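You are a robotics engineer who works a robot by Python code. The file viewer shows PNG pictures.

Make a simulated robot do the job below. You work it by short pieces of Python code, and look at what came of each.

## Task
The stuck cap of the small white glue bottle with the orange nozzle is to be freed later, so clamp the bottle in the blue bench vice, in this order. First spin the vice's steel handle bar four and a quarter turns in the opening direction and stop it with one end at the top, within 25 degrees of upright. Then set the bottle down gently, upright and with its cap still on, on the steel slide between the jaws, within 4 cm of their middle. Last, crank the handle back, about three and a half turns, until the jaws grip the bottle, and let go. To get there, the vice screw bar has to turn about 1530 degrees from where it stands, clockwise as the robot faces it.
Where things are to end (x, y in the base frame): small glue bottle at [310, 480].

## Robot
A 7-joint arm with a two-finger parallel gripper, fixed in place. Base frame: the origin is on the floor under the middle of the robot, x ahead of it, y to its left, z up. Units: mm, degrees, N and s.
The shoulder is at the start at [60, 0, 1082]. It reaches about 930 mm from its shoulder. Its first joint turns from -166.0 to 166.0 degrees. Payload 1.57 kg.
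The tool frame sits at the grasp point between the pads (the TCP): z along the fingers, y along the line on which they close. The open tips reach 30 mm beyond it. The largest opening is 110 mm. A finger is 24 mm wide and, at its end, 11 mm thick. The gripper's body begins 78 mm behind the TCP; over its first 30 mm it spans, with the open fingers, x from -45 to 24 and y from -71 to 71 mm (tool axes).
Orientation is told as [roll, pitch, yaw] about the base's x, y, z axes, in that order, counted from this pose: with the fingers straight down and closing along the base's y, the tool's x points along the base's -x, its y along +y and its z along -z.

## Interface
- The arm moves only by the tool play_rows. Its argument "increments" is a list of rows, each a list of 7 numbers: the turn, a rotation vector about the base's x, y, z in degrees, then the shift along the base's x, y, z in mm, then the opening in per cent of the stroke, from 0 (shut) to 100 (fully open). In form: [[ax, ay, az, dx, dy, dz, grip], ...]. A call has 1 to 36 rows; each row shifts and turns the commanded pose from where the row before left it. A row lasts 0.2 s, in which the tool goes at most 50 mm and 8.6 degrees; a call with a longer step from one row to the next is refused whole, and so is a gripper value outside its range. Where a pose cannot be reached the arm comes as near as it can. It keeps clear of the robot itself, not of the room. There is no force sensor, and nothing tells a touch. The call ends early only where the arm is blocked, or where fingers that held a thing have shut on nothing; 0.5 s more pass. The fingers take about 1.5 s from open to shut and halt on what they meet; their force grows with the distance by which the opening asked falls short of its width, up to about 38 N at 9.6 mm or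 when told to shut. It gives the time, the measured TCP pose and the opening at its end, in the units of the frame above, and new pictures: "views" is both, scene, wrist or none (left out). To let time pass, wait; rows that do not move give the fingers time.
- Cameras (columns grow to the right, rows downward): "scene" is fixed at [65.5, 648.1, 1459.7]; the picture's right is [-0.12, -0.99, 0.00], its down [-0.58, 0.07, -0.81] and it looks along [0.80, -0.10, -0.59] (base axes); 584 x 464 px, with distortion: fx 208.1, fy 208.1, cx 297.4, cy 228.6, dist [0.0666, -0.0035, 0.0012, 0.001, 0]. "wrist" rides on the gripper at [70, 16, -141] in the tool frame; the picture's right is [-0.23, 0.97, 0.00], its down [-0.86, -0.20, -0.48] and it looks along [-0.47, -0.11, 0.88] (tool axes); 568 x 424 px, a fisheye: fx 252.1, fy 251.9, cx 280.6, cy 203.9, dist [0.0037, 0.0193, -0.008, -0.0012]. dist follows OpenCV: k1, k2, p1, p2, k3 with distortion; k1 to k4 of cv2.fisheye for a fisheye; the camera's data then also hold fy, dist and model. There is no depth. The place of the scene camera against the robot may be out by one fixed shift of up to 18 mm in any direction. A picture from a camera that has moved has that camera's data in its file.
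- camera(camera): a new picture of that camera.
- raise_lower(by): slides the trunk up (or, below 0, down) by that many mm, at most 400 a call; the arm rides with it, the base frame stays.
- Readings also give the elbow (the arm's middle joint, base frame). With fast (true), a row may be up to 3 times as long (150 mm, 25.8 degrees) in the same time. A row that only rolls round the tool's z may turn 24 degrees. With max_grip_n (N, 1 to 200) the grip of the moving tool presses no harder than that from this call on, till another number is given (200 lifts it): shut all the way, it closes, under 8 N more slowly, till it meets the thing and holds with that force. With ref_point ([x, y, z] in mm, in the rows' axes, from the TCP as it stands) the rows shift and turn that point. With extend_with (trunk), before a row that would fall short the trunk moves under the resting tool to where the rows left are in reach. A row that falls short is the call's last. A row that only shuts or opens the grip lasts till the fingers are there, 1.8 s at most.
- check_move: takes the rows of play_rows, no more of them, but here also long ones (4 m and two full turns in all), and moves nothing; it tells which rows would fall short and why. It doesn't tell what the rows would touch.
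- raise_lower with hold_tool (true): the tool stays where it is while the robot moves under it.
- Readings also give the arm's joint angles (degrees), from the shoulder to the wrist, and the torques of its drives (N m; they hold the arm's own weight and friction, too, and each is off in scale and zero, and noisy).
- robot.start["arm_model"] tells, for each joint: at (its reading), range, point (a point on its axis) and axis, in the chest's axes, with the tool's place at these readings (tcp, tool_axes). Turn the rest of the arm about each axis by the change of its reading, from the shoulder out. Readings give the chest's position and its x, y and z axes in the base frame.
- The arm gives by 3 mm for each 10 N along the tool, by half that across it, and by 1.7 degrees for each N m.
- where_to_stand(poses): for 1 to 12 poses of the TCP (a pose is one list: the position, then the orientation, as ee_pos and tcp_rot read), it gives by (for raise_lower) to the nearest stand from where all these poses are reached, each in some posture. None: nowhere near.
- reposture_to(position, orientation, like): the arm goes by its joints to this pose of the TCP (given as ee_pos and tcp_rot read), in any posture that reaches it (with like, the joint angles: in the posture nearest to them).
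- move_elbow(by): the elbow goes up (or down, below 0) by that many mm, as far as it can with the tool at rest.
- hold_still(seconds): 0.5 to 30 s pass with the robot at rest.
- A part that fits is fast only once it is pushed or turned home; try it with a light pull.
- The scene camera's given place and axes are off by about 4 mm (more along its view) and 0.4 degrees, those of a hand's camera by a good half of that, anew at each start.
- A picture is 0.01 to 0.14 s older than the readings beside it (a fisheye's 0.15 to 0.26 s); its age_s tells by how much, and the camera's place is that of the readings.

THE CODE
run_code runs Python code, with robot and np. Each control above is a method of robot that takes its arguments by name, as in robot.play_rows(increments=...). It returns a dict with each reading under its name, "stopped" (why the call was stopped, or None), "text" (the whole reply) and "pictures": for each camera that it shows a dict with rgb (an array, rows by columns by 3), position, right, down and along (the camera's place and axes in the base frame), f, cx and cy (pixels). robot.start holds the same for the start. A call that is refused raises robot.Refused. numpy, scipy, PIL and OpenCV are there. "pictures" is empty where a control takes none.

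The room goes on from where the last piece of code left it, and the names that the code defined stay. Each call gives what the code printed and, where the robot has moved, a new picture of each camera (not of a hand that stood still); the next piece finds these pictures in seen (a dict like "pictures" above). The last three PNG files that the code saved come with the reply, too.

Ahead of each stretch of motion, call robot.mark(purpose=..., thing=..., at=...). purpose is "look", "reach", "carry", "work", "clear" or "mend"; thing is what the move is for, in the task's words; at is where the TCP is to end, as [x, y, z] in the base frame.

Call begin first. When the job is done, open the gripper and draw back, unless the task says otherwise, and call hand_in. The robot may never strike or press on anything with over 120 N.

Request:
begin()

```text
The code runs in /workdir/runs/start0.
clock: 0.0
ee_pos: [408.1, 146.9, 1208.2]
tcp_rot: [0.0, 0.1, 0.1]
width: 110.2
joint angles: [-22.9, -12.4, 15.4, 83.1, 0.2, 93.9, 22.6]
joint torques: [-0.35, -9.26, -9.4, -9.48, 0.0, 0.04, -0.01]
elbow: [72.6, 6.5, 1390.2]
trunk travel left (down, up): [-489.0, 101.0]
chest position: [1.0, -0.2, 1081.5]
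chest axes: [[1.0, 0.0002, 0.0], [-0.0002, 1.0, -0.0001], [0.0, 0.0001, 1.0]]
at 0 s; pictures: scene, wrist
```

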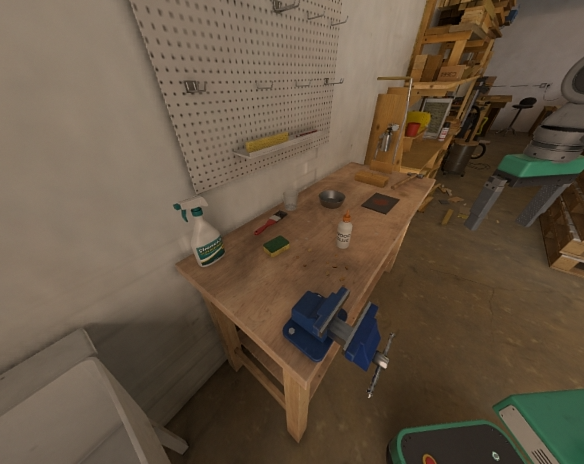

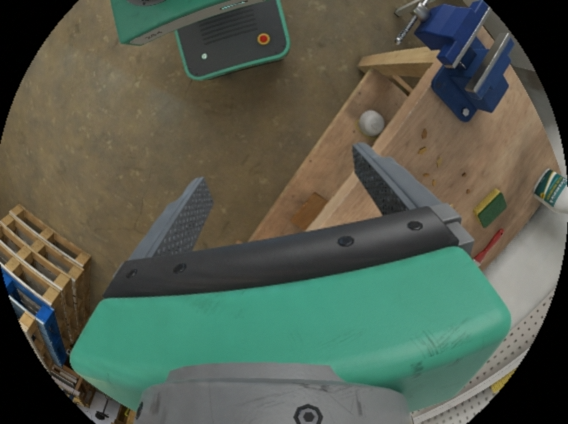

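```python
import numpy as np, cv2, json
from PIL import Image
s=robot.start
for k,v in s.items():
    if k not in('pictures','text'): print(k, v)
for n,p in s['pictures'].items():
    print(n,{k:v for k,v in p.items() if k!='rgb'})
P0=s['pictures']
def crop(p,box,sc,name):
    im=Image.fromarray(p['rgb']).crop(box); im=im.resize((int(im.width*sc),int(im.height*sc)),Image.BICUBIC); im.save(name)
crop(P0['scene'],(270,270,420,410),7,'a.png')
crop(P0['scene'],(290,160,440,280),7,'b.png')
crop(P0['wrist'],(380,0,530,130),7,'c.png')
```

```text
stopped None
clock 0.0
ee_pos [408.1, 146.9, 1208.2]
tcp_rot [0.0, 0.1, 0.1]
width 110.2
joint angles [-22.9, -12.4, 15.4, 83.1, 0.2, 93.9, 22.6]
joint torques [-0.35, -9.26, -9.4, -9.48, 0.0, 0.04, -0.01]
elbow [72.6, 6.5, 1390.2]
trunk travel left (down, up) [-489.0, 101.0]
chest position [1.0, -0.2, 1081.5]
chest axes [[1.0, 0.0002, 0.0], [-0.0002, 1.0, -0.0001], [0.0, 0.0001, 1.0]]
arm_model {'at': [-22.86, -12.43, 15.38, 83.13, 0.22, 93.92, 22.62], 'range': [[-164.0, 164.0], [-84.0, 118.0], [-26.0, 95.0], [2.0, 147.0], [-84.0, 84.0], [-115.0, 115.0], [-172.0, 172.0]], 'point': [[60.0, -0.1, -164.0], [60.0, -0.1, 0.1], [29.0, -13.2, 152.8], [70.5, 4.3, 307.1], [337.5, 116.8, 364.1], [408.6, 146.5, 369.4], [408.6, 146.5, 299.4]], 'axis': [[0.0, 0.0001, -1.0], [-0.3884, 0.9215, 0.0001], [-0.3884, 0.9215, 0.0001], [-0.3884, 0.9215, 0.0001], [0.063, 0.0266, -0.9977], [-0.3848, 0.923, 0.0003], [-0.0001, 0.0003, -1.0]], 'slides': [False, False, False, False, False, False, False], 'tcp': [408.6, 146.6, 126.4], 'tool_axes': [[-1.0, -0.0003, 0.0001], [-0.0003, 1.0, 0.0003], [-0.0001, 0.0003, -1.0]]}
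scene {'position': array([  65.5,  648.1, 1459.7]), 'right': array([-0.1203, -0.9927,  0.    ]), 'down': array([-0.5849,  0.0709, -0.808 ]), 'along': array([ 0.8021, -0.0972, -0.5892]), 'f': 208.1, 'cx': 297.4, 'cy': 228.6, 'fy': 208.1, 'dist': array([ 0.0666, -0.0035,  0.0012,  0.001 ,  0.    ]), 'model': 'radial', 'age_s': 0.023}
wrist {'position': array([ 337.5,  162.4, 1349.4]), 'right': array([2.272e-01, 9.738e-01, 7.000e-04]), 'down': array([ 0.8549, -0.1998,  0.4787]), 'along': array([ 0.4663, -0.1083, -0.878 ]), 'f': 252.1, 'cx': 280.6, 'cy': 203.9, 'fy': 251.9, 'dist': array([ 0.0037,  0.0193, -0.008 , -0.0012]), 'model': 'fisheye', 'age_s': 0.224}
at 0 s; pictures: a.png, b.png, c.png
```

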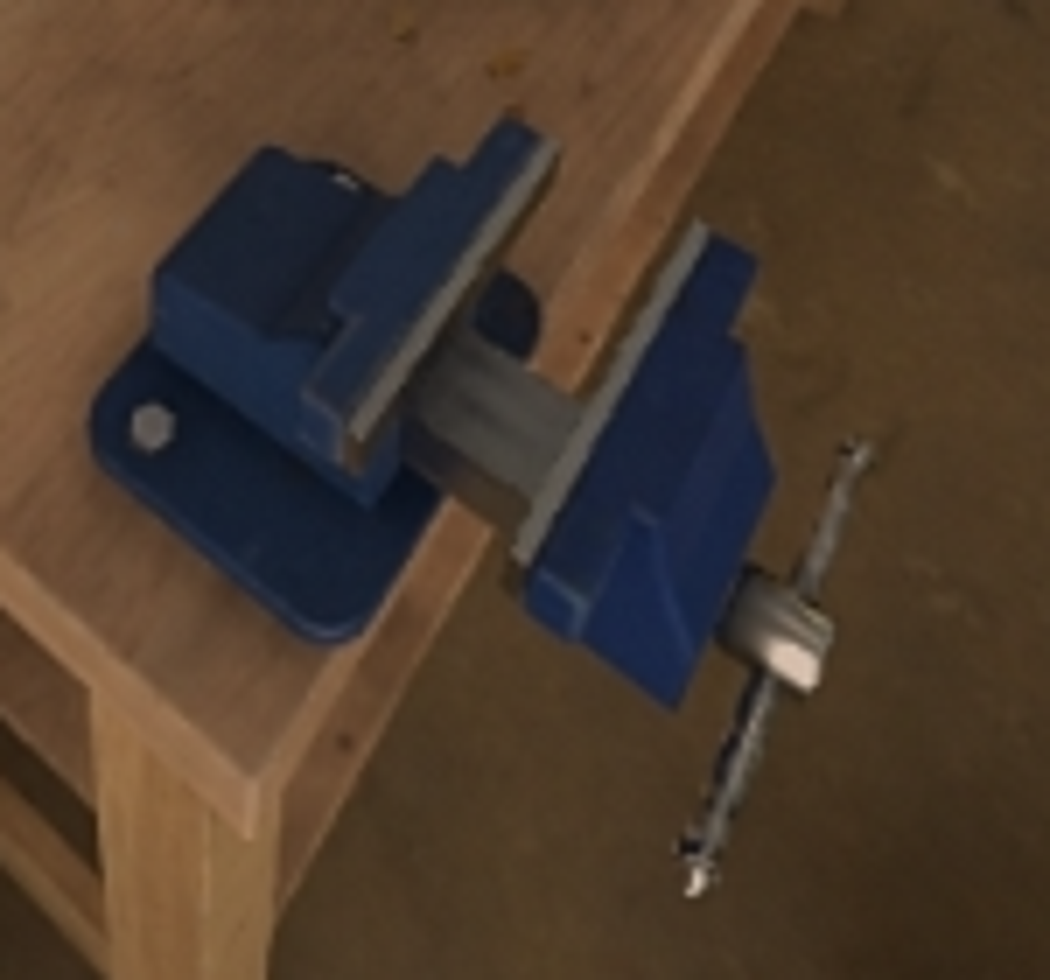

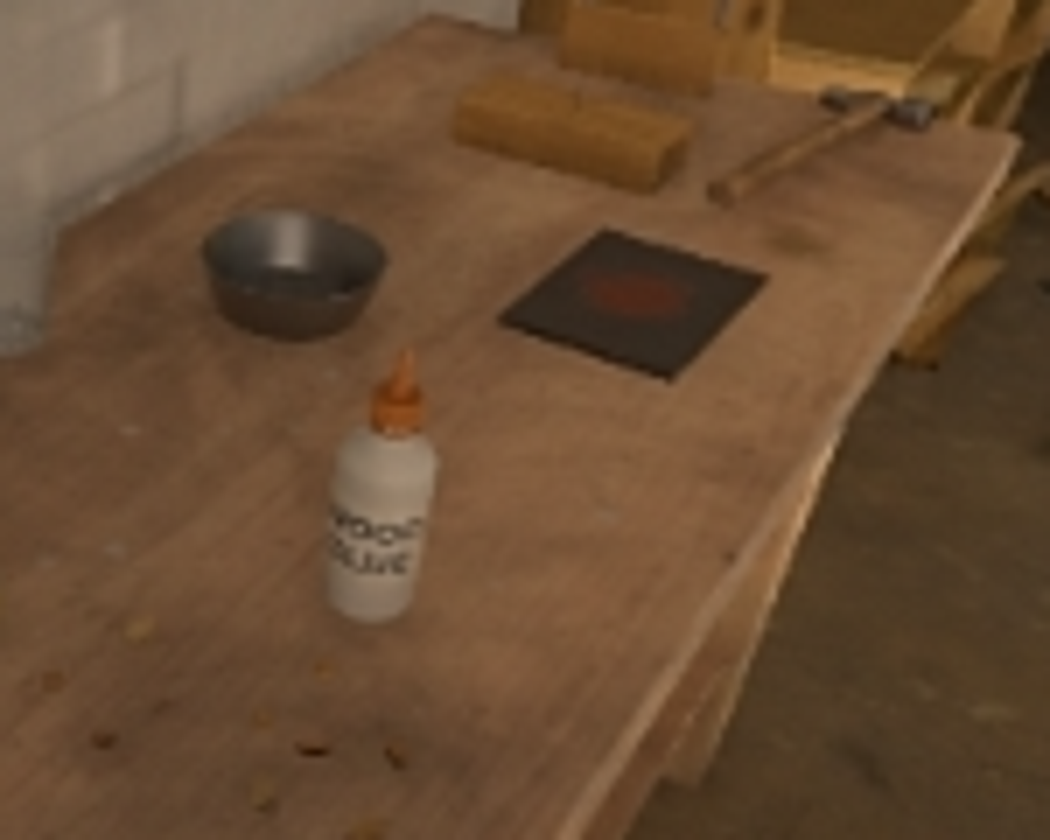

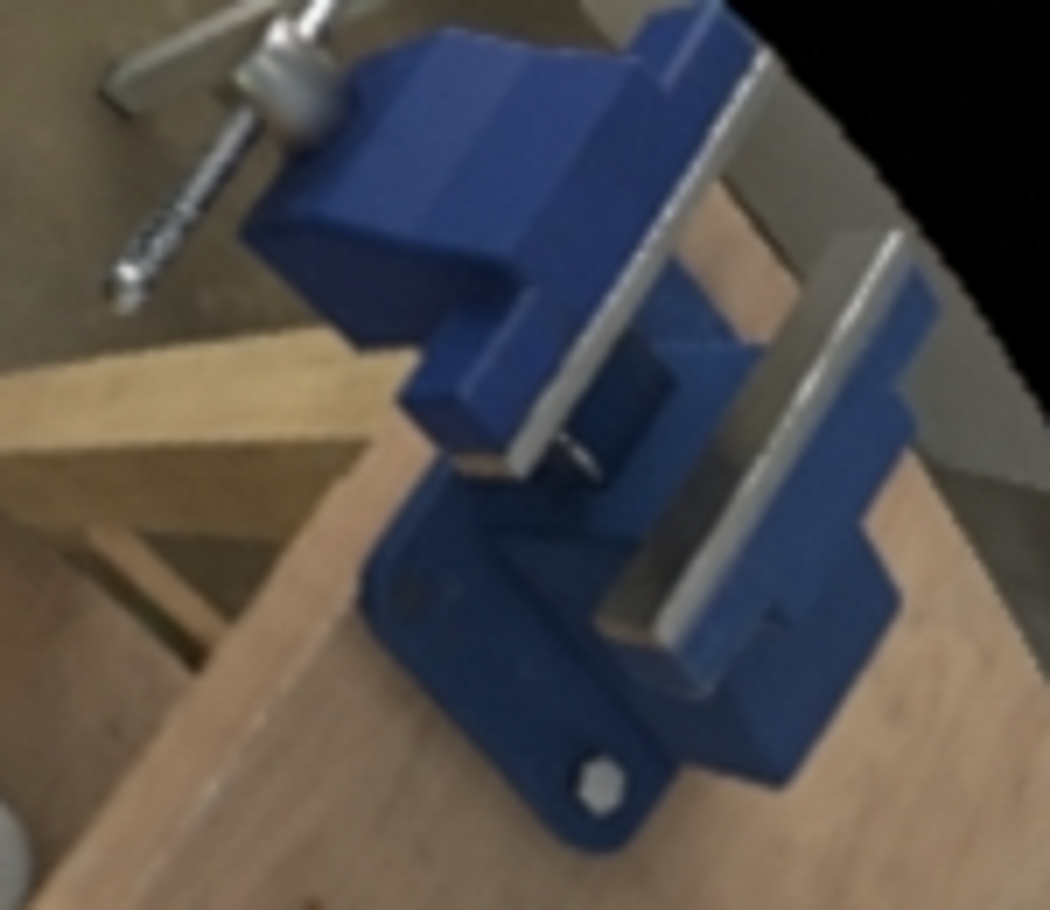

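```python
from scipy.spatial.transform import Rotation as Rot
def KD(p):
    return np.array([[p['f'],0,p['cx']],[0,p.get('fy',p['f']),p['cy']],[0,0,1.]]), np.array(p['dist'],float)
def Rc(p):
    R=np.array([p['right'],p['down'],p['along']],float).T
    u,_,vt=np.linalg.svd(R); return u@vt
def ray(p,uv):
    K,D=KD(p); a=np.array(uv,float).reshape(1,1,2)
    if p['model']=='fisheye':
        x=(a[0,0,0]-K[0,2])/K[0,0]; y=(a[0,0,1]-K[1,2])/K[1,1]; td=np.hypot(x,y); t=td
        for i in range(30):
            f=t*(1+D[0]*t**2+D[1]*t**4+D[2]*t**6+D[3]*t**8)-td
            t-=f/(1+3*D[0]*t**2+5*D[1]*t**4+7*D[2]*t**6+9*D[3]*t**8)
        d=np.array([np.sin(t)*x/max(td,1e-9),np.sin(t)*y/max(td,1e-9),np.cos(t)])
    else:
        n=cv2.undistortPointsIter(a,K,D,None,None,(3,100,1e-9))[0,0]; d=np.array([n[0],n[1],1.]); d/=np.linalg.norm(d)
    return np.array(p['position'],float), Rc(p)@d
def proj(p,X):
    K,D=KD(p); X=np.atleast_2d(np.array(X,float)); c=(X-p['position'])@Rc(p)
    if p['model']=='fisheye':
        r=np.hypot(c[:,0],c[:,1]); t=np.arctan2(r,c[:,2]); td=t*(1+D[0]*t**2+D[1]*t**4+D[2]*t**6+D[3]*t**8)
        return np.c_[K[0,0]*td*c[:,0]/r+K[0,2],K[1,1]*td*c[:,1]/r+K[1,2]]
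    return cv2.projectPoints(c.reshape(-1,1,3),np.zeros(3),np.zeros(3),K,D)[0].reshape(-1,2)
def tri(obs):
    A=np.zeros((3,3));b=np.zeros(3);rs=[ray(p,uv) for p,uv in obs]
    for o,d in rs:
        M=np.eye(3)-np.outer(d,d);A+=M;b+=M@o
    X=np.linalg.solve(A,b)
    return X,[round(float(np.linalg.norm(np.cross(X-o,d))),1) for o,d in rs]
def onz(p,uv,z):
    o,d=ray(p,uv); return o+d*(z-o[2])/d[2]
def onplane(p,uv,x0,n):
    o,d=ray(p,uv); return o+d*np.dot(np.array(x0)-o,n)/np.dot(d,n)
def cp(box,sc): return lambda x,y:(box[0]+(x+.5)/sc-.5,box[1]+(y+.5)/sc-.5)
np.set_printoptions(precision=1,suppress=True)
A=cp((270,270),7);B=cp((290,160),7);C=cp((380,0),7)
S=P0['scene'];W=P0['wrist']
for n,a,c in [('bar end R',(857,455),(125,283)),('hub',(790,640),(280,75)),('mov jaw R top inner',(697,222),(523,475)),('mov jaw L',(515,553),(773,55)),('fix jaw R',(558,148),(657,640)),('fix jaw L',(360,440),(895,232)),('bolt R',(345,180),(602,787)),('anvil back R',(268,147),(785,787)),('anvil back L',(155,277),(903,598))]:
    print(n,*tri([(S,A(*a)),(W,C(*c))]))
```

```text
bar end R [307.8 375.6 926.1] [6.7, 6.7]
hub [254.  428.5 929.8] [5.5, 5.5]
mov jaw R top inner [ 356.4  431.3 1002.8] [4.4, 4.4]
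mov jaw L [ 253.7  528.7 1007.3] [6.1, 6.1]
fix jaw R [ 394.3  469.8 1001.4] [3.0, 3.0]
fix jaw L [ 292.5  566.8 1005.4] [4.5, 4.5]
bolt R [454.9 531.4 905.7] [5.4, 5.4]
anvil back R [447.2 569.5 947.4] [3.2, 3.2]
anvil back L [392.5 622.6 948.8] [3.2, 3.2]
at 0 s; pictures: none, as the robot has not moved
```

```python
crop(W,(100,120,500,320),3,'a.png')
crop(S,(150,130,450,464),3.5,'b.png')
n=np.array([0.688,0.7256,0]);n/=np.linalg.norm(n); u=np.array([n[1],-n[0],0]); k=np.array([0,0,1.])
hub=np.array([254,428.5,930.])
for nm,a in [('R',(857,455)),('L',(696,880))]:
    print(nm,onz(S,A(*a),928))
for z in (880,890,900):
    b=onz(S,B(371,595),z); print('bottle base',b)
    o,d=ray(S,B(406,347)); t=np.dot(b[:2]-o[:2],d[:2])/np.dot(d[:2],d[:2]); print(' tip',o+t*d)
    o,d=ray(S,B(397,425)); t=np.dot(b[:2]-o[:2],d[:2])/np.dot(d[:2],d[:2]); print(' cap bottom',o+t*d)
R0=np.diag([-1.,1,-1])
def Rrpy(r): return Rot.from_euler('xyz',r,degrees=True).as_matrix()@R0
def rpy(R): return Rot.from_matrix(R@R0.T).as_euler('xyz',degrees=True)
for pitch in (-89,-80,-70,-60):
    poses=[list(hub-n*20+60*(np.cos(a)*k+np.sin(a)*u))+[0,pitch,46.5] for a in np.arange(0,6.28,0.785)]+[list(hub-n*120+60*u+30*k)+[0,pitch,46.5]]
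    poses=[[float(x) for x in p] for p in poses]
    print(pitch,robot.where_to_stand(poses=poses)['text'])
```

```text
R [313.2 379.2 928. ]
L [204.6 485.7 928. ]
bottle base [716.9 375.3 880. ]
 tip [ 718.2  378.4 1054.4]
 cap bottom [ 717.4  376.4 1004.3]
bottle base [705.7 380.  890. ]
 tip [ 707.   383.1 1061.4]
 cap bottom [ 706.2  381.1 1012.1]
bottle base [694.5 384.7 900. ]
 tip [ 695.7  387.7 1068.4]
 cap bottom [ 694.9  385.8 1020. ]
-89 by: None
-80 by: None
-70 by: -200.0
-60 by: -200.0
at 0 s; pictures: scene, wrist, a.png, b.png
```

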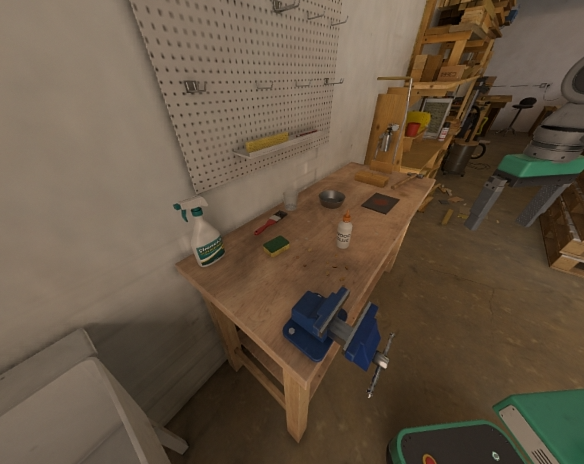

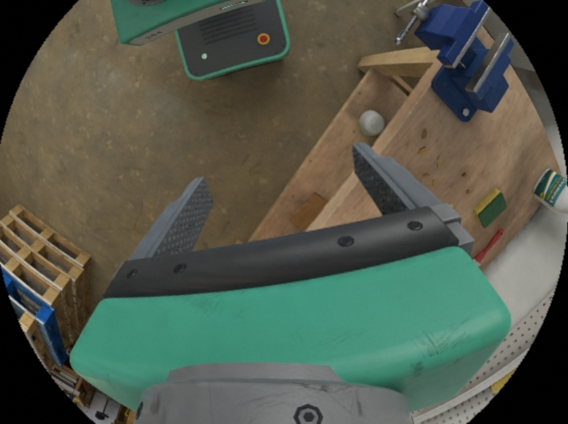

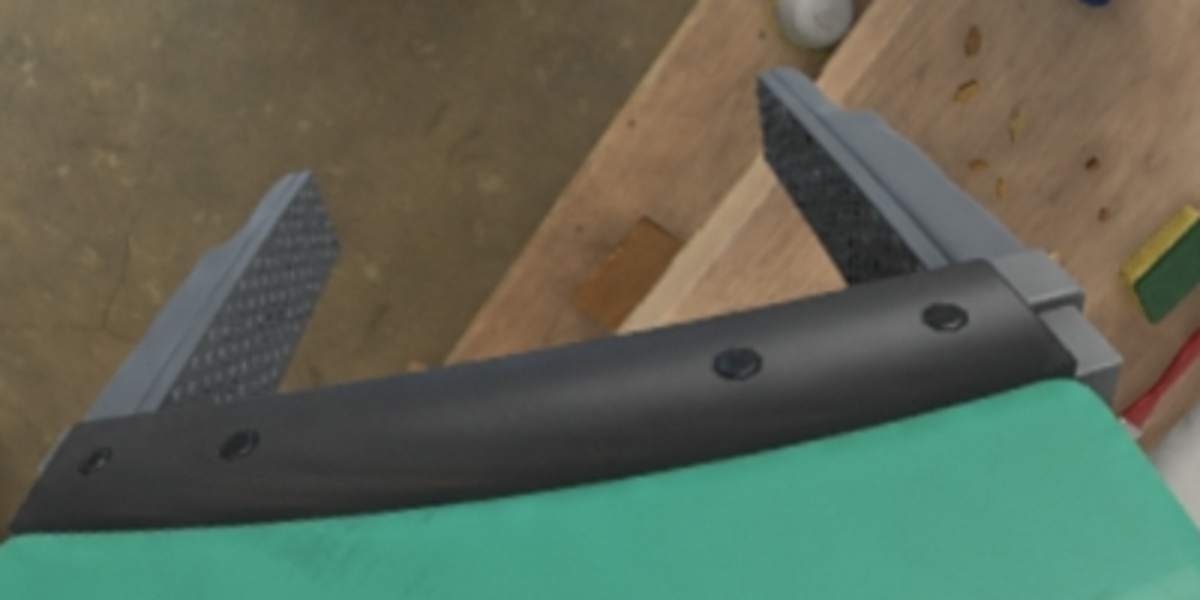

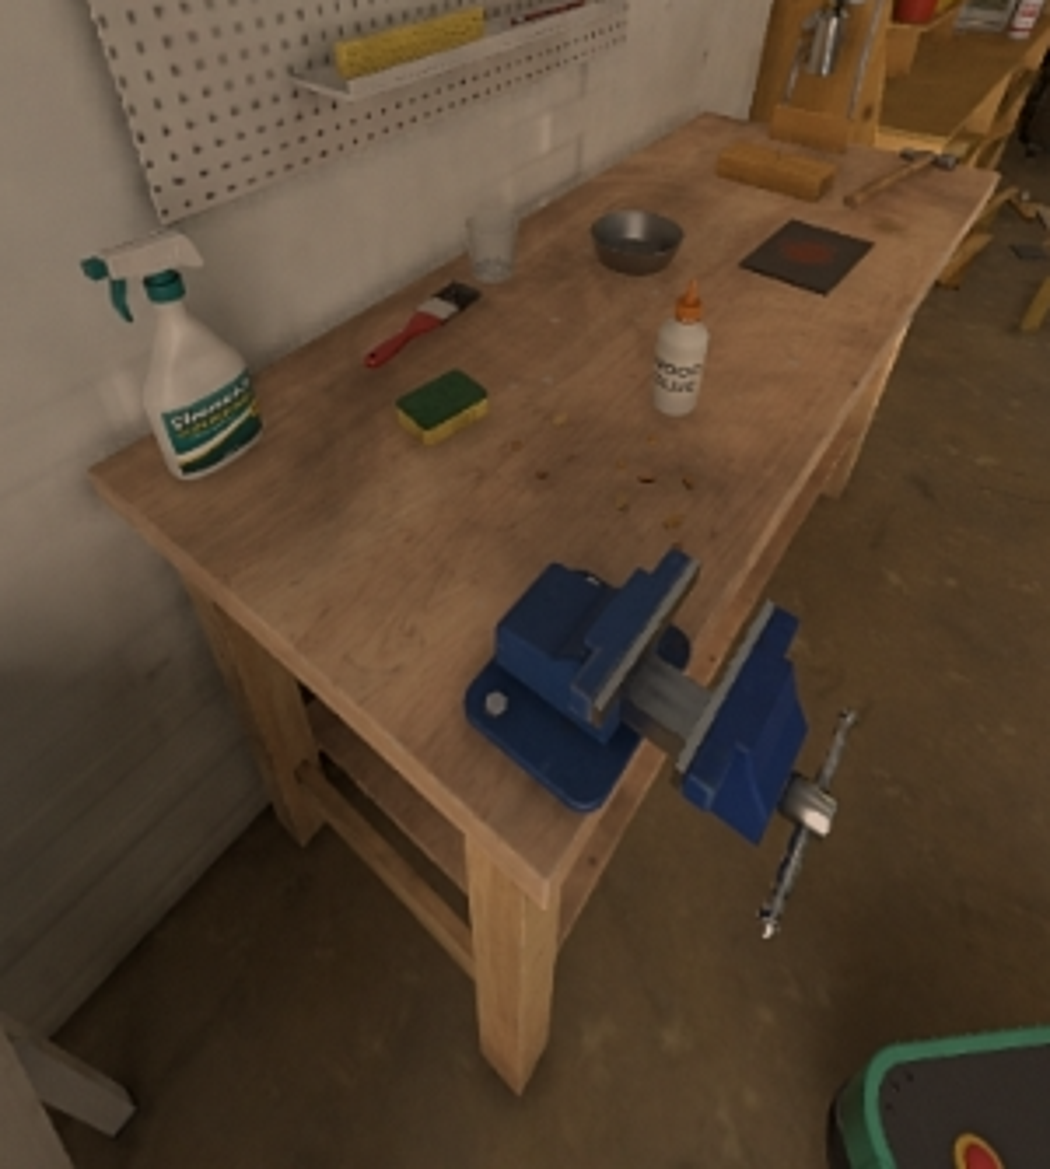

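```python
from scipy.optimize import least_squares, minimize
AM=robot.start['arm_model']; q0=np.array(AM['at']); RG=np.array(AM['range'])
AX=np.array(AM['axis']);AX/=np.linalg.norm(AX,axis=1)[:,None]; PT=np.array(AM['point'])
def fk(q,cz=1081.5,allp=False):
    R=np.eye(3);t=np.zeros(3);pts=[]
    for i in range(7):
        pts.append(R@PT[i]+t)
        Ri=Rot.from_rotvec(AX[i]*np.radians(q[i]-q0[i])).as_matrix()
        t=t+R@(PT[i]-Ri@PT[i]);R=R@Ri
    off=np.array([1,-.2,cz])
    p=R@np.array(AM['tcp'])+t+off; Rt=R@np.array(AM['tool_axes']).T
    if allp: return p,Rt,np.array(pts)+off
    return p,Rt
def ik(p,R,cz,qi):
    def f(q):
        pp,RR=fk(q,cz); return np.r_[pp-p,200*Rot.from_matrix(RR@R.T).as_rotvec(),0.002*(q-qi)]
    r=least_squares(f,np.clip(qi,RG[:,0]+.1,RG[:,1]-.1),bounds=(RG[:,0],RG[:,1]),max_nfev=60)
    return r.x,np.linalg.norm(r.fun[:6])
qi=np.array([-70,-20,40,120,0,-20,0.])
for pitch in (-90,-75,-60,-45):
  for cz in (1081,980,880,780):
    R=Rrpy([0,pitch,46.5]); Q=[];E=[]
    for a in np.arange(0,6.28,1.57):
        q,e=ik(hub-n*35+60*(np.cos(a)*k+np.sin(a)*u),R,cz,qi);Q.append(q);E.append(e)
    Q=np.array(Q);print(pitch,cz,round(max(E),1),Q.min(0).round(),Q.max(0).round())
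for yaw in (46.5,56,66):
  for pitch in (-89,-80,-70,-60,-50,-40):
    poses=[list(hub-n*d+60*(np.cos(a)*k+np.sin(a)*u))+[0,pitch,yaw] for a in np.arange(0,6.28,1.0472) for d in (20,60)]
    poses=[[float(x) for x in p] for p in poses]
    print(yaw,pitch,robot.where_to_stand(poses=poses)['text'])
```

```text
-90 1081 0.0 [-115.  -30.   45.   78.  -74. -115.  -72.] [-58.  23.  92. 128.  84. -20.  73.]
-90 980 0.0 [-115.  -36.   57.   97.   75.  -34.   55.] [-99. -15.  93. 123.  81. -20.  70.]
-90 880 0.0 [-115.  -47.   41.  113.   60.  -27.   33.] [-97. -28.  63. 136.  76. -16.  59.]
-90 780 0.0 [-114.  -52.   30.  115.   51.  -18.   15.] [-94. -33.  45. 135.  71.  -9.  37.]
-75 1081 0.0 [-112.  -34.   63.   99.   58.  -32.   53.] [-94.  -8.  81. 120.  69. -17.  73.]
-75 980 0.0 [-112.  -38.   41.  116.   49.  -24.   36.] [-92. -22.  68. 137.  63. -10.  56.]
-75 880 0.0 [-112.  -48.   30.  118.   43.  -12.   20.] [-90. -30.  42. 138.  61.   1.  40.]
-75 780 0.0 [-112.  -50.   22.  113.   42.   -1.    6.] [-90. -32.  32. 130.  62.  11.  23.]
-60 1081 0.0 [-105.  -29.   43.  113.   34.  -22.   35.] [-83. -14.  63. 130.  48.  -7.  52.]
-60 980 0.0 [-105.  -39.   31.  119.   31.  -10.   23.] [-82. -24.  46. 137.  48.   7.  39.]
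-60 880 0.0 [-105.  -45.   23.  116.   31.    5.   12.] [-83. -29.  33. 132.  50.  20.  26.]
-60 780 0.0 [-106.  -44.   17.  106.   36.   18.   -1.] [-84. -28.  25. 121.  55.  30.  15.]
-45 1081 0.0 [-96. -27.  34. 115.  19.  -8.  21.] [-74. -14.  47. 130.  33.  10.  37.]
-45 980 0.0 [-97. -36.  26. 115.  20.   7.  15.] [-74. -22.  35. 130.  35.  26.  27.]
-45 880 0.0 [-98. -39.  19. 109.  23.  23.   7.] [-75. -24.  27. 122.  40.  39.  19.]
-45 780 0.0 [-99. -36.  12.  95.  30.  36.  -8.] [-77. -21.  21. 112.  51.  50.   9.]
46.5 -89 by: None
46.5 -80 by: None
46.5 -70 by: None
46.5 -60 by: None
46.5 -50 by: 0.0
46.5 -40 by: 0.0
56 -89 by: None
56 -80 by: None
56 -70 by: -300.0
56 -60 by: -200.0
56 -50 by: 0.0
56 -40 by: 0.0
66 -89 by: None
66 -80 by: None
66 -70 by: None
66 -60 by: -200.0
66 -50 by: 0.0
66 -40 by: 0.0
at 0 s; pictures: scene, wrist
```

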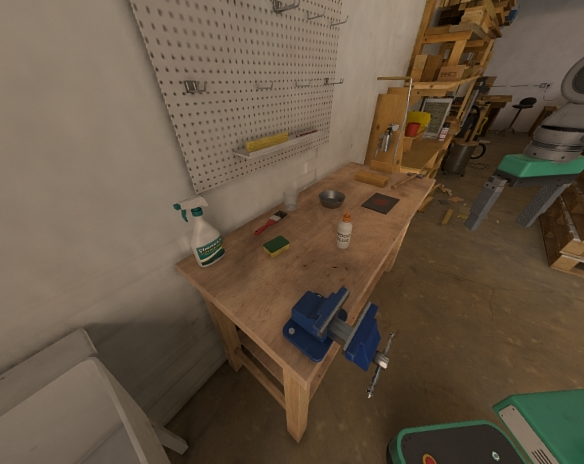

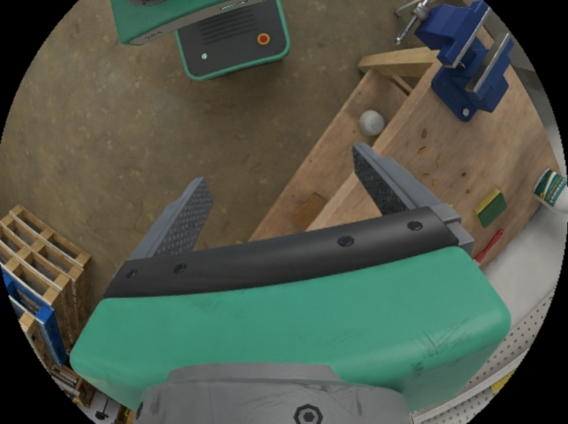

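```python
cur=dict(p=np.array(robot.start['ee_pos'],float),R=Rrpy(robot.start['tcp_rot']))
def rows_from(poses,p=None,R=None):
    p=cur['p'] if p is None else p; R=cur['R'] if R is None else R; rows=[]
    for (pp,RR,g) in poses:
        rows.append([float(x) for x in np.r_[Rot.from_matrix(RR@R.T).as_rotvec(degrees=True),np.array(pp)-p,g]]);p=np.array(pp);R=RR
    return rows
def Rz(a): return Rot.from_euler('z',a,degrees=True).as_matrix()
for pitch,yaw,roll in ((-80,46.5,0),(-70,46.5,0),(-60,46.5,0),(-70,46.5,90),(-70,46.5,-90)):
    R=Rrpy([0,pitch,yaw])@Rz(roll)
    ps=[(hub-n*90+60*u+60*k,R,0)]+[(hub-n*45+60*(np.cos(a)*k+np.sin(a)*u),R,0) for a in np.arange(1.57,7.9,0.785)]
    r=robot.check_move(increments=rows_from(ps)); print(pitch,yaw,roll,r['text'],'\n')
print(r.keys())
```

```text
-80 46.5 0 would fall short: row 1, 2, 3, 4, 5, 6, 7, 8 (row 1: the arm would meet the robot's body; short by 40.0 mm and 11.0 degrees; another posture of the arm reaches the last pose; with extend_with the robot looks for a place from which the rows are in reach) 

-70 46.5 0 would fall short: row 5, 6, 7 (row 5: the arm would meet the robot's body; short by 33.0 mm and 0.0 degrees; another posture of the arm reaches the last pose; with extend_with the robot looks for a place from which the rows are in reach) 

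-60 46.5 0 would fall short: row 6 (row 6: the arm would meet the robot's body; short by 6.0 mm and 0.0 degrees; another posture of the arm reaches the last pose; with extend_with the robot looks for a place from which the rows are in reach) 

-70 46.5 90 would fall short: row 1, 2, 3, 4, 5, 6, 7, 8, 9, 10 (row 1: joint 3, 5 at its end (1 is at the shoulder); short by 249.0 mm and 62.0 degrees; another posture of the arm reaches the last pose; with extend_with the robot looks for a place from which the rows are in reach) 

-70 46.5 -90 would fall short: row 1, 2, 3, 4, 5, 6, 7, 8, 9, 10 (row 1: the arm would meet the robot's body; short by 269.0 mm and 119.0 degrees; another posture of the arm reaches the last pose; with extend_with the robot looks for a place from which the rows are in reach) 

dict_keys(['stopped', 'text', 'would fall short', 'pictures'])
at 0 s; pictures: scene, wrist
```

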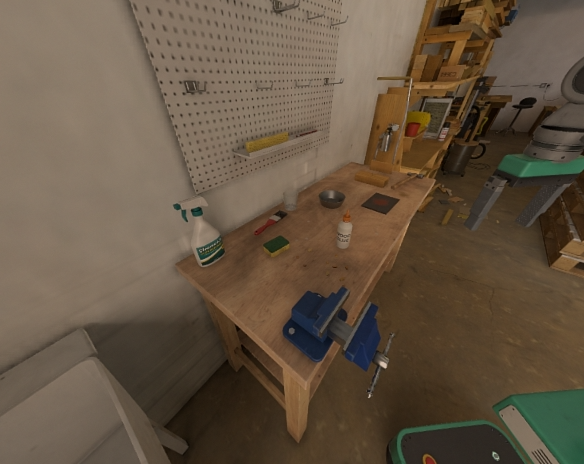

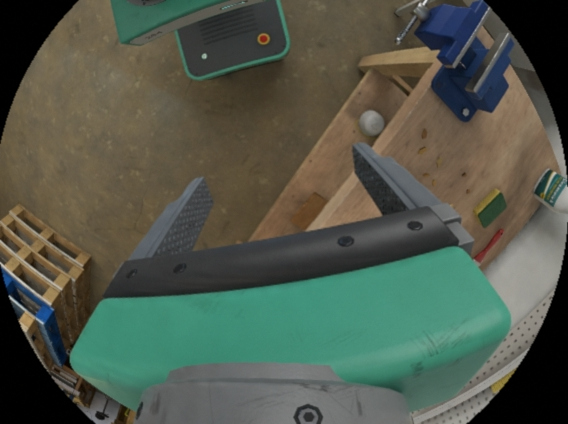

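```python
from scipy.spatial.transform import Slerp
from math import comb
def bez(P,s):
    P=np.array(P,float);m=len(P)-1
    return sum(comb(m,i)*s**i*(1-s)**(m-i)*P[i] for i in range(m+1))
def ease(N,a=2,b=2):
    w=np.ones(N)
    for i in range(min(a,N)): w[i]=min(w[i],(i+1)/(a+1))
    for i in range(min(b,N)): w[N-1-i]=min(w[N-1-i],(i+1)/(b+1))
    return np.cumsum(w)/w.sum()
def path(ctrl,R1,g0,g1,N,a=2,b=2,p=None,R=None):
    p=cur['p'] if p is None else p; R=cur['R'] if R is None else R
    P=[p]+list(ctrl); ss=np.linspace(0,1,200); X=np.array([bez(P,s) for s in ss]); L=np.r_[0,np.cumsum(np.linalg.norm(np.diff(X,axis=0),axis=1))]
    sl=Slerp([0,1],Rot.from_matrix([R,R1]))
    return [(bez(P,np.interp(e*L[-1],L,ss)),sl(min(e,1)).as_matrix(),float(np.clip(g0+(g1-g0)*e,0,100))) for e in ease(N,a,b)]
LOG=[]
def play(ps,views='both',**kw):
    r=robot.play_rows(increments=rows_from(ps),views=views,**kw)
    cur['p']=np.array(ps[-1][0]);cur['R']=ps[-1][1];LOG.append(r)
    print(r['text']); print('cmd',cur['p'],rpy(cur['R']),'err',np.array(r['ee_pos'])-cur['p'])
    return r
for pitch,yaw in ((-60,52),(-58,50),(-55,46.5),(-55,50),(-50,46.5)):
    R=Rrpy([0,pitch,yaw])
    for d in (20,45,70):
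        ps=path([hub-n*90+50*u+80*k],R,100,0,10)+[(hub-n*d+10*k+56*(np.cos(a)*k+np.sin(a)*u),R,0) for a in np.radians(np.arange(60,780,30))]
        r=robot.check_move(increments=rows_from(ps)); print(pitch,yaw,d,r['text'][:150])
```

```text
-60 52 20 every row is in reach
-60 52 45 every row is in reach
-60 52 70 would fall short: row 17, 18, 19, 29, 30 (row 17: the arm would meet the robot's body; short by 5.0 mm and 0.0 degrees; another posture of the arm rea
-58 50 20 every row is in reach
-58 50 45 every row is in reach
-58 50 70 would fall short: row 17, 18, 19, 29, 30, 31 (row 17: the arm would meet the robot's body; short by 6.0 mm and 0.0 degrees; another posture of the arm
-55 46.5 20 every row is in reach
-55 46.5 45 every row is in reach
-55 46.5 70 would fall short: row 17, 18, 19, 29, 30, 31 (row 17: the arm would meet the robot's body; short by 6.0 mm and 0.0 degrees; another posture of the arm
-55 50 20 every row is in reach
-55 50 45 every row is in reach
-55 50 70 every row is in reach
-50 46.5 20 every row is in reach
-50 46.5 45 every row is in reach
-50 46.5 70 every row is in reach
at 0 s; pictures: scene, wrist
```

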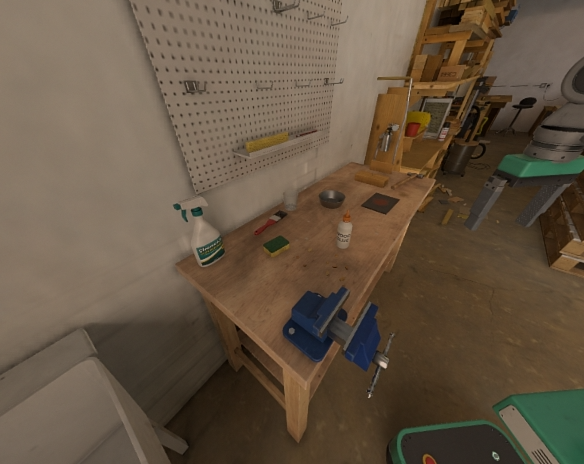

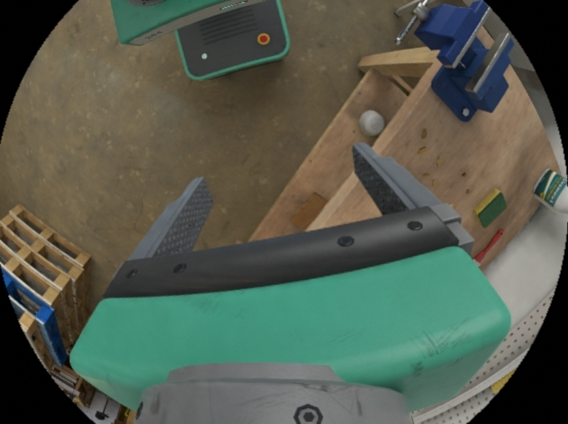

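```python
Rk=Rrpy([0,-55,46.5])
stand=hub-70*n+50*u+75*k
robot.mark(purpose='reach',thing="vice's steel handle bar",at=[float(x) for x in hub-15*n+50*u+35*k])
Rm=Slerp([0,1],Rot.from_matrix([cur['R'],Rk]))(0.65).as_matrix()
ps=path([cur['p']+(stand-cur['p'])*0.65],Rm,100,35,9)
print(robot.check_move(increments=rows_from(ps))['text'])
r=play(ps)
```

```text
every row is in reach
clock: 2.3
ee_pos: [299.9, 272.9, 1075.0]
tcp_rot: [6.5, -35.9, 26.6]
width: 38.4
joint angles: [-62.1, -48.9, 28.0, 128.1, 18.0, 37.5, 17.7]
joint torques: [0.22, -1.79, -7.34, -10.03, 0.12, -0.77, 0.07]
elbow: [-6.5, -125.0, 1341.8]
joints allow a turn about the tool's z of: [150.0, -190.0]
trunk travel left (down, up): [-489.0, 101.0]
chest position: [1.0, -0.3, 1081.5]
chest axes: [[1.0, 0.0, 0.0], [0.0, 1.0, 0.0], [0.0, 0.0, 1.0]]
cmd [ 300.2  274.6 1076.1] [  6.4 -35.8  26.8] err [-0.3 -1.7 -1.1]
at 2 s; pictures: scene, wrist
```

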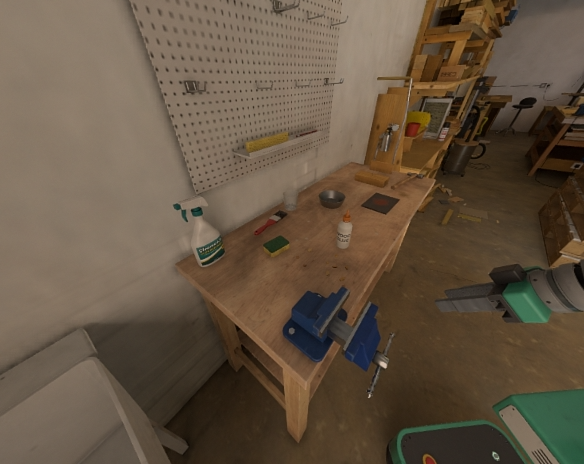

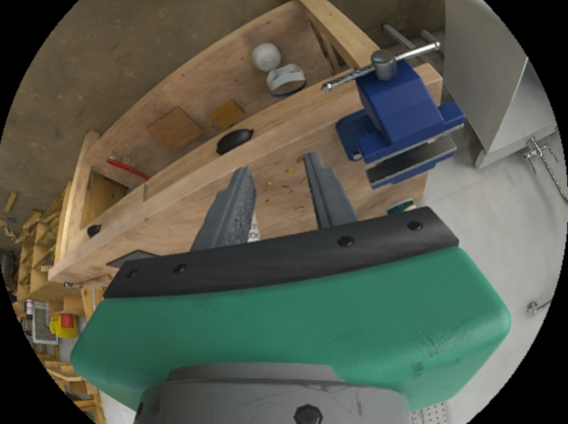

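```python
def snap(cam,N=4):
    ps=[robot.camera(camera=cam)['pictures'][cam] for i in range(N)]
    p=dict(ps[-1]); p['rgb']=np.mean([x['rgb'] for x in ps],axis=0).round().astype(np.uint8); return p
W1=snap('wrist');S1=snap('scene')
print(W1['position'],seen['wrist']['position'],r['pictures']['wrist']['position'])
crop(W1,(315,30,475,200),7,'a.png')
crop(S1,(420,250,584,340),7,'b.png')
print(robot.camera(camera='wrist')['text'])
```

```text
[ 172.1  209.2 1148.9] [ 172.1  209.2 1148.9] [ 172.1  209.2 1148.9]
taken
at 2 s; pictures: a.png, b.png
```

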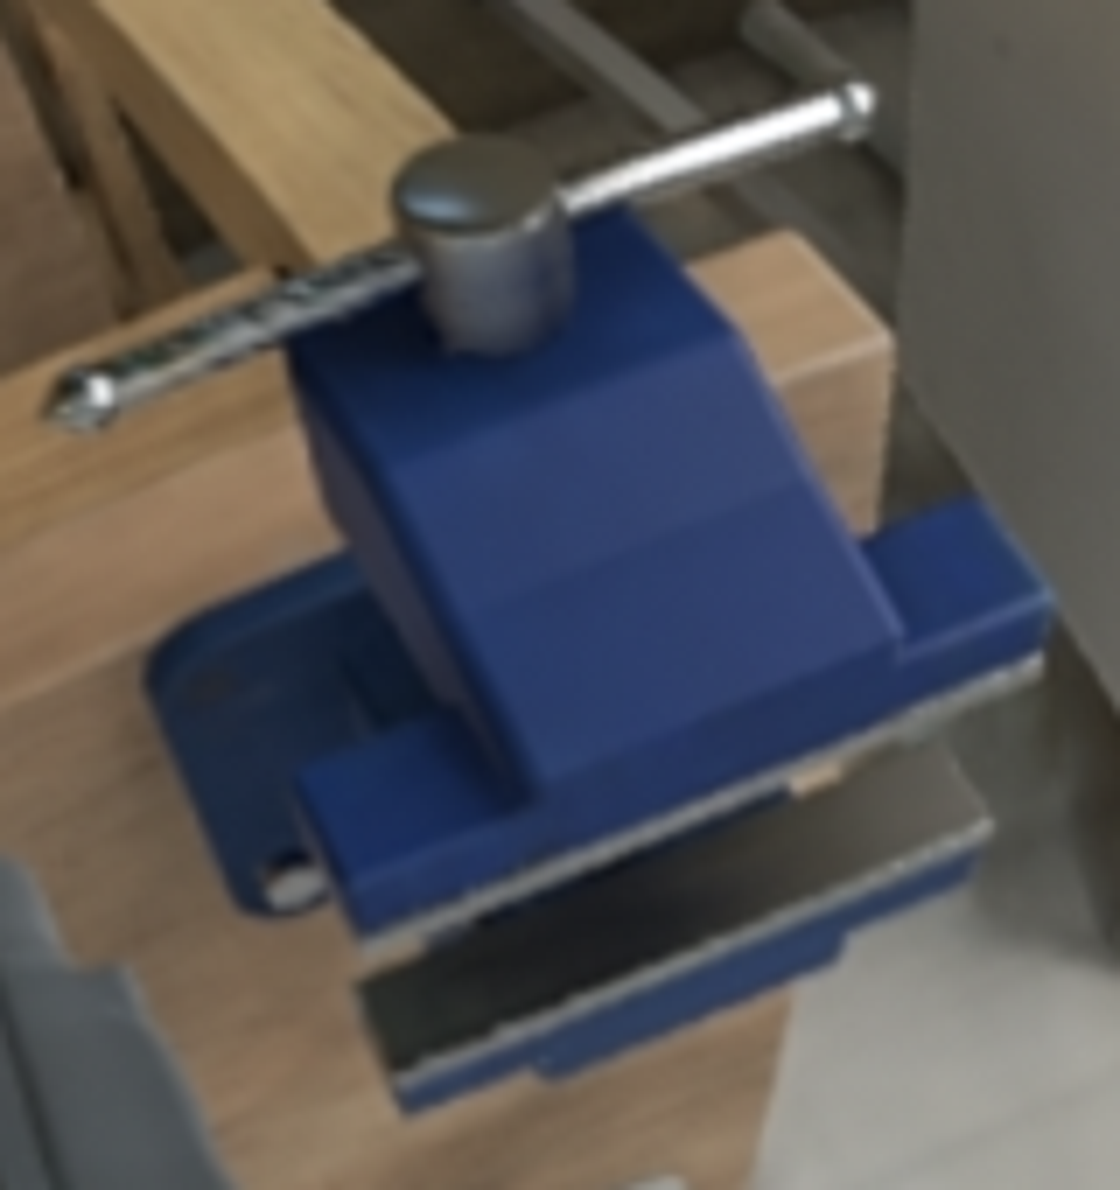

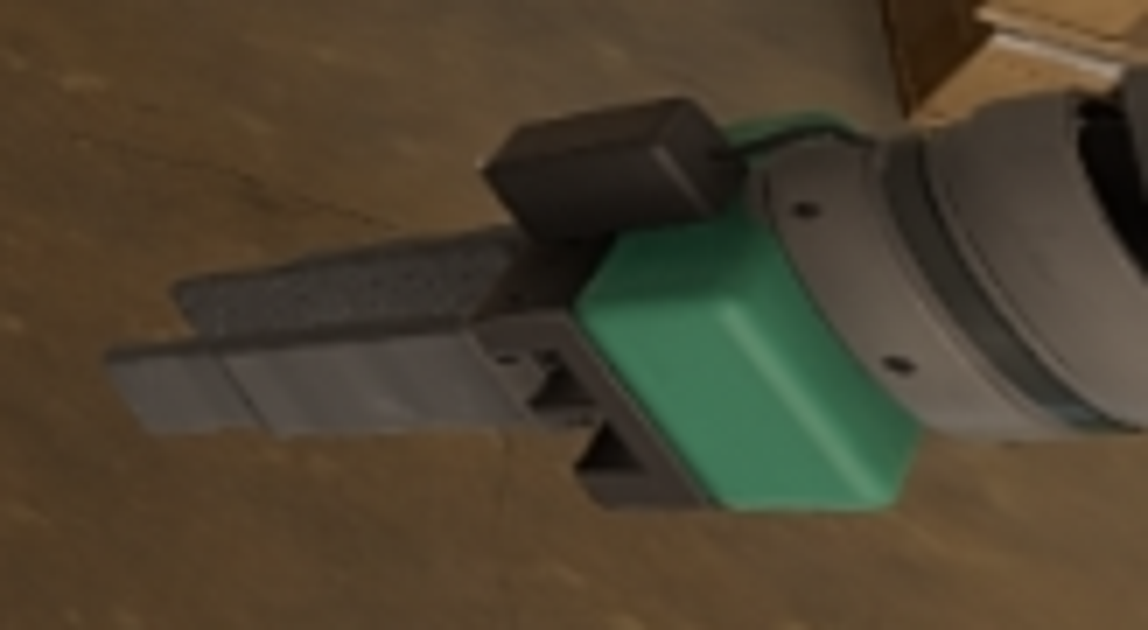

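```python
D=cp((315,30),7)
F={'barR':[(W,C(128,282)),(W1,D(86,400)),(S,A(857,455))],
'barL':[(W1,D(850,108)),(S,A(696,878))],
'movR':[(W,C(523,477)),(W1,D(368,958)),(S,A(697,222))],
'movL':[(W,C(773,55)),(W1,D(1042,668)),(S,A(515,553))],
'fixR':[(W,C(657,640)),(W1,D(396,1078)),(S,A(558,148))],
'fixL':[(W,C(895,232)),(W1,D(990,820)),(S,A(360,440))],
'boltR':[(W,C(602,787)),(W1,D(296,886)),(S,A(345,182))],
'faceTR':[(W,C(311,217)),(W1,D(392,468)),(S,A(777,472))],
'faceTL':[(W,C(447,29)),(W1,D(738,330)),(S,A(693,660))],
'faceBR':[(W,C(241,237)),(W1,D(283,335))],
'faceBL':[(W1,D(620,205)),(S,A(675,710))],
'bench':[(W1,D(893,340)),(S,A(258,785))],
'hubfront':[(W1,D(474,184)),(S,A(820,660)),(W,C(262,55))],
}
for nm,o in F.items():
    w=[x for x in o if x[0] is not S]
    if len(w)>1: print(nm,*tri(w))
def shifted(p,t,rv=(0,0,0)):
    q=dict(p);q['position']=np.array(p['position'])+t;M=Rot.from_rotvec(rv,degrees=True).as_matrix()
    for a in('right','down','along'):q[a]=M@p[a]
    return q
def res(x):
    Ss=shifted(S,x[:3],x[3:6]);o=[]
    for i,(nm,ob) in enumerate(F.items()):
        X=x[6+3*i:9+3*i]
        for p,uv in ob:o+=list((proj(Ss if p is S else p,X)[0]-uv)/0.6)
    return np.r_[o,x[:3]/12,x[3:6]/0.3]
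x0=np.r_[np.zeros(6),np.concatenate([tri(o)[0] for o in F.values()])]
sol=least_squares(res,x0);print(sol.x[:6],np.abs(sol.fun).max())
X={nm:sol.x[6+3*i:9+3*i] for i,nm in enumerate(F)}
h=(X['barR']+X['barL'])/2
for nm in X: print(nm,X[nm],np.array([u,n,k])@(X[nm]-h))
print(h)
```

```text
barR [302.5 370.8 925.1] [2.3, 2.3]
movR [ 353.7  428.2 1000.8] [1.3, 1.3]
movL [ 249.3  527.2 1002.3] [2.2, 2.2]
fixR [ 392.4  466.7 1000.3] [1.5, 1.5]
fixL [ 289.4  567.1 1000.3] [1.6, 1.6]
boltR [452.8 532.9 896. ] [2.0, 2.0]
faceTR [289.  416.3 944.8] [0.7, 0.7]
faceTL [239.2 467.9 944.4] [2.2, 2.2]
faceBR [290.2 416.6 904.6] [2.6, 2.6]
hubfront [243.4 424.5 917.7] [4.0, 4.0]
[-12.1   0.5   5.2   0.    0.1  -0.1] 5.245404036298472
barR [304.1 372.2 921.5] [76.8 -2.7  0.9]
barL [196.3 481.8 919.6] [-76.8   2.7  -0.9]
movR [ 353.8  428.3 1000.2] [74.3 72.2 79.7]
movL [ 250.2  528.1 1001.1] [-69.6  73.4  80.6]
fixR [392.3 466.8 999.6] [ 75.7 126.7  79. ]
fixL [ 289.5  566.8 1000. ] [-67.7 128.5  79.4]
boltR [452.6 531.2 897.5] [ 75.2 214.9 -23.1]
faceTR [289.5 416.2 944.8] [35.9 19.2 24.3]
faceTL [239.8 467.7 943.5] [-35.6  22.4  23. ]
faceBR [290.8 416.3 903.4] [ 36.8  20.1 -17.2]
faceBL [240.6 465.7 903.6] [-33.6  21.5 -16.9]
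bench [246.  603.7 873.7] [-124.7  125.4  -46.9]
hubfront [243.8 420.2 920.2] [ 0.  -9.3 -0.3]
[250.2 427.  920.5]
at 2 s; pictures: none, as the robot has not moved
```

```python
def setaxis(yaw):
    global n,u,YAW
    YAW=yaw;n=np.array([np.cos(np.radians(yaw)),np.sin(np.radians(yaw)),0]);u=np.array([n[1],-n[0],0])
setaxis(45.4);hub=np.array([250.2,427,920.5])
Rk=Rrpy([0,-56,46.5])
ps=path([hub-62*n+54*u+72*k],Rk,35,0,6,1,2)
print(robot.check_move(increments=rows_from(ps))['text'])
r=play(ps,views='none')
W2=snap('wrist');S2=snap('scene')
c=proj(W2,hub)[0];print(c)
crop(W2,(250,80,520,280),4.5,'a.png')
crop(S2,(330,280,480,410),7,'b.png')
```

```text
every row is in reach
clock: 4.0
ee_pos: [245.2, 343.9, 993.2]
tcp_rot: [0.6, -56.1, 46.0]
width: 0.0
joint angles: [-88.4, -47.1, 43.4, 137.1, 33.5, -1.2, 27.6]
joint torques: [-0.41, -2.75, -7.65, -8.18, 0.97, -0.95, 0.06]
elbow: [56.9, -87.9, 1346.4]
joints allow a turn about the tool's z of: [150.0, -200.0]
trunk travel left (down, up): [-489.0, 101.0]
chest position: [1.0, -0.2, 1081.5]
chest axes: [[1.0, 0.0, 0.0], [0.0, 1.0, -0.0001], [0.0, 0.0001, 1.0]]
cmd [245.1 344.9 992.5] [ -0.  -56.   46.5] err [ 0.1 -1.   0.7]
[330.9 118.1]
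at 4 s; pictures: scene, wrist, a.png, b.png
```

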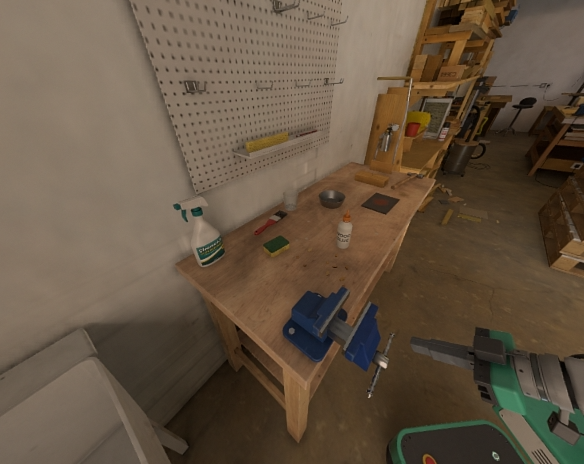

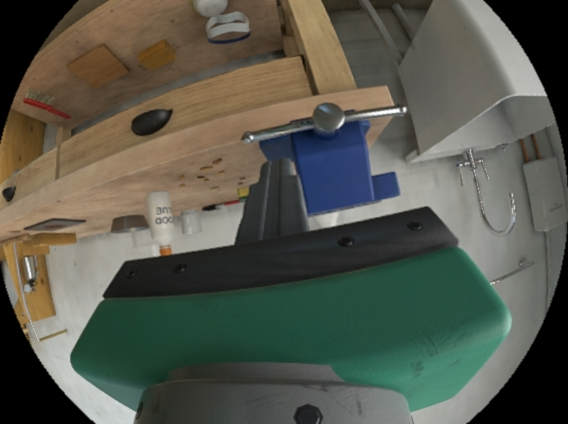

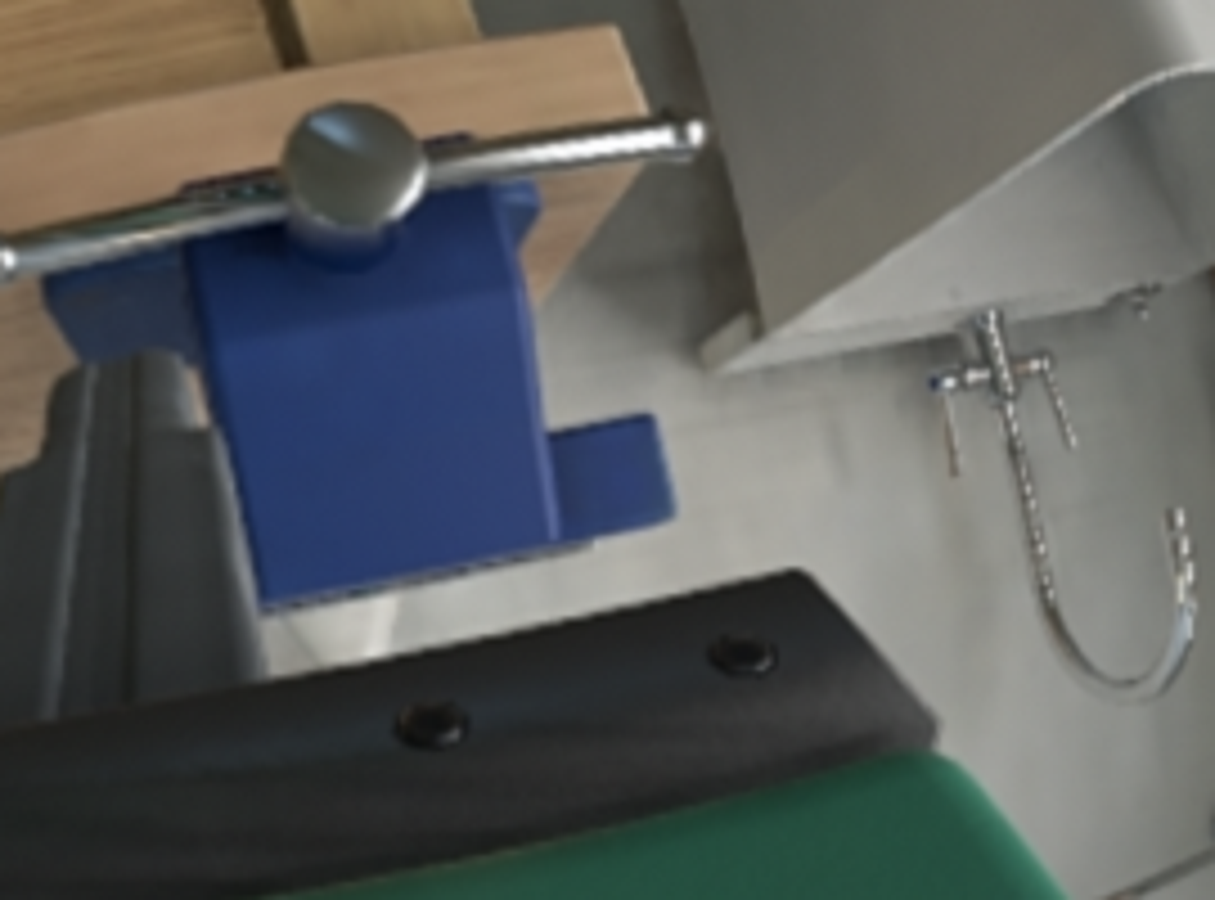

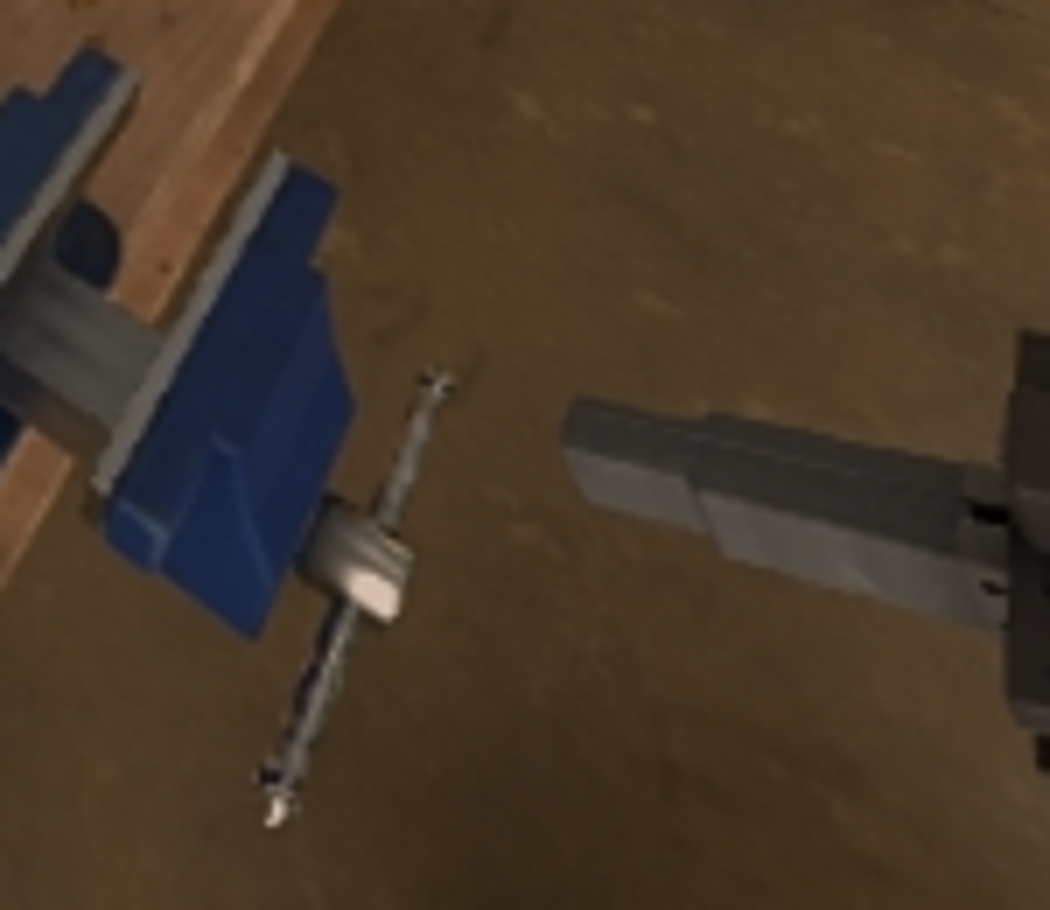

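```python
crop(W2,(230,80,420,230),6,'a.png')
crop(W2,(130,180,200,270),10,'b.png')
crop(S2,(325,205,365,255),18,'c.png')
```

```text
at 4 s; pictures: a.png, b.png, c.png
```

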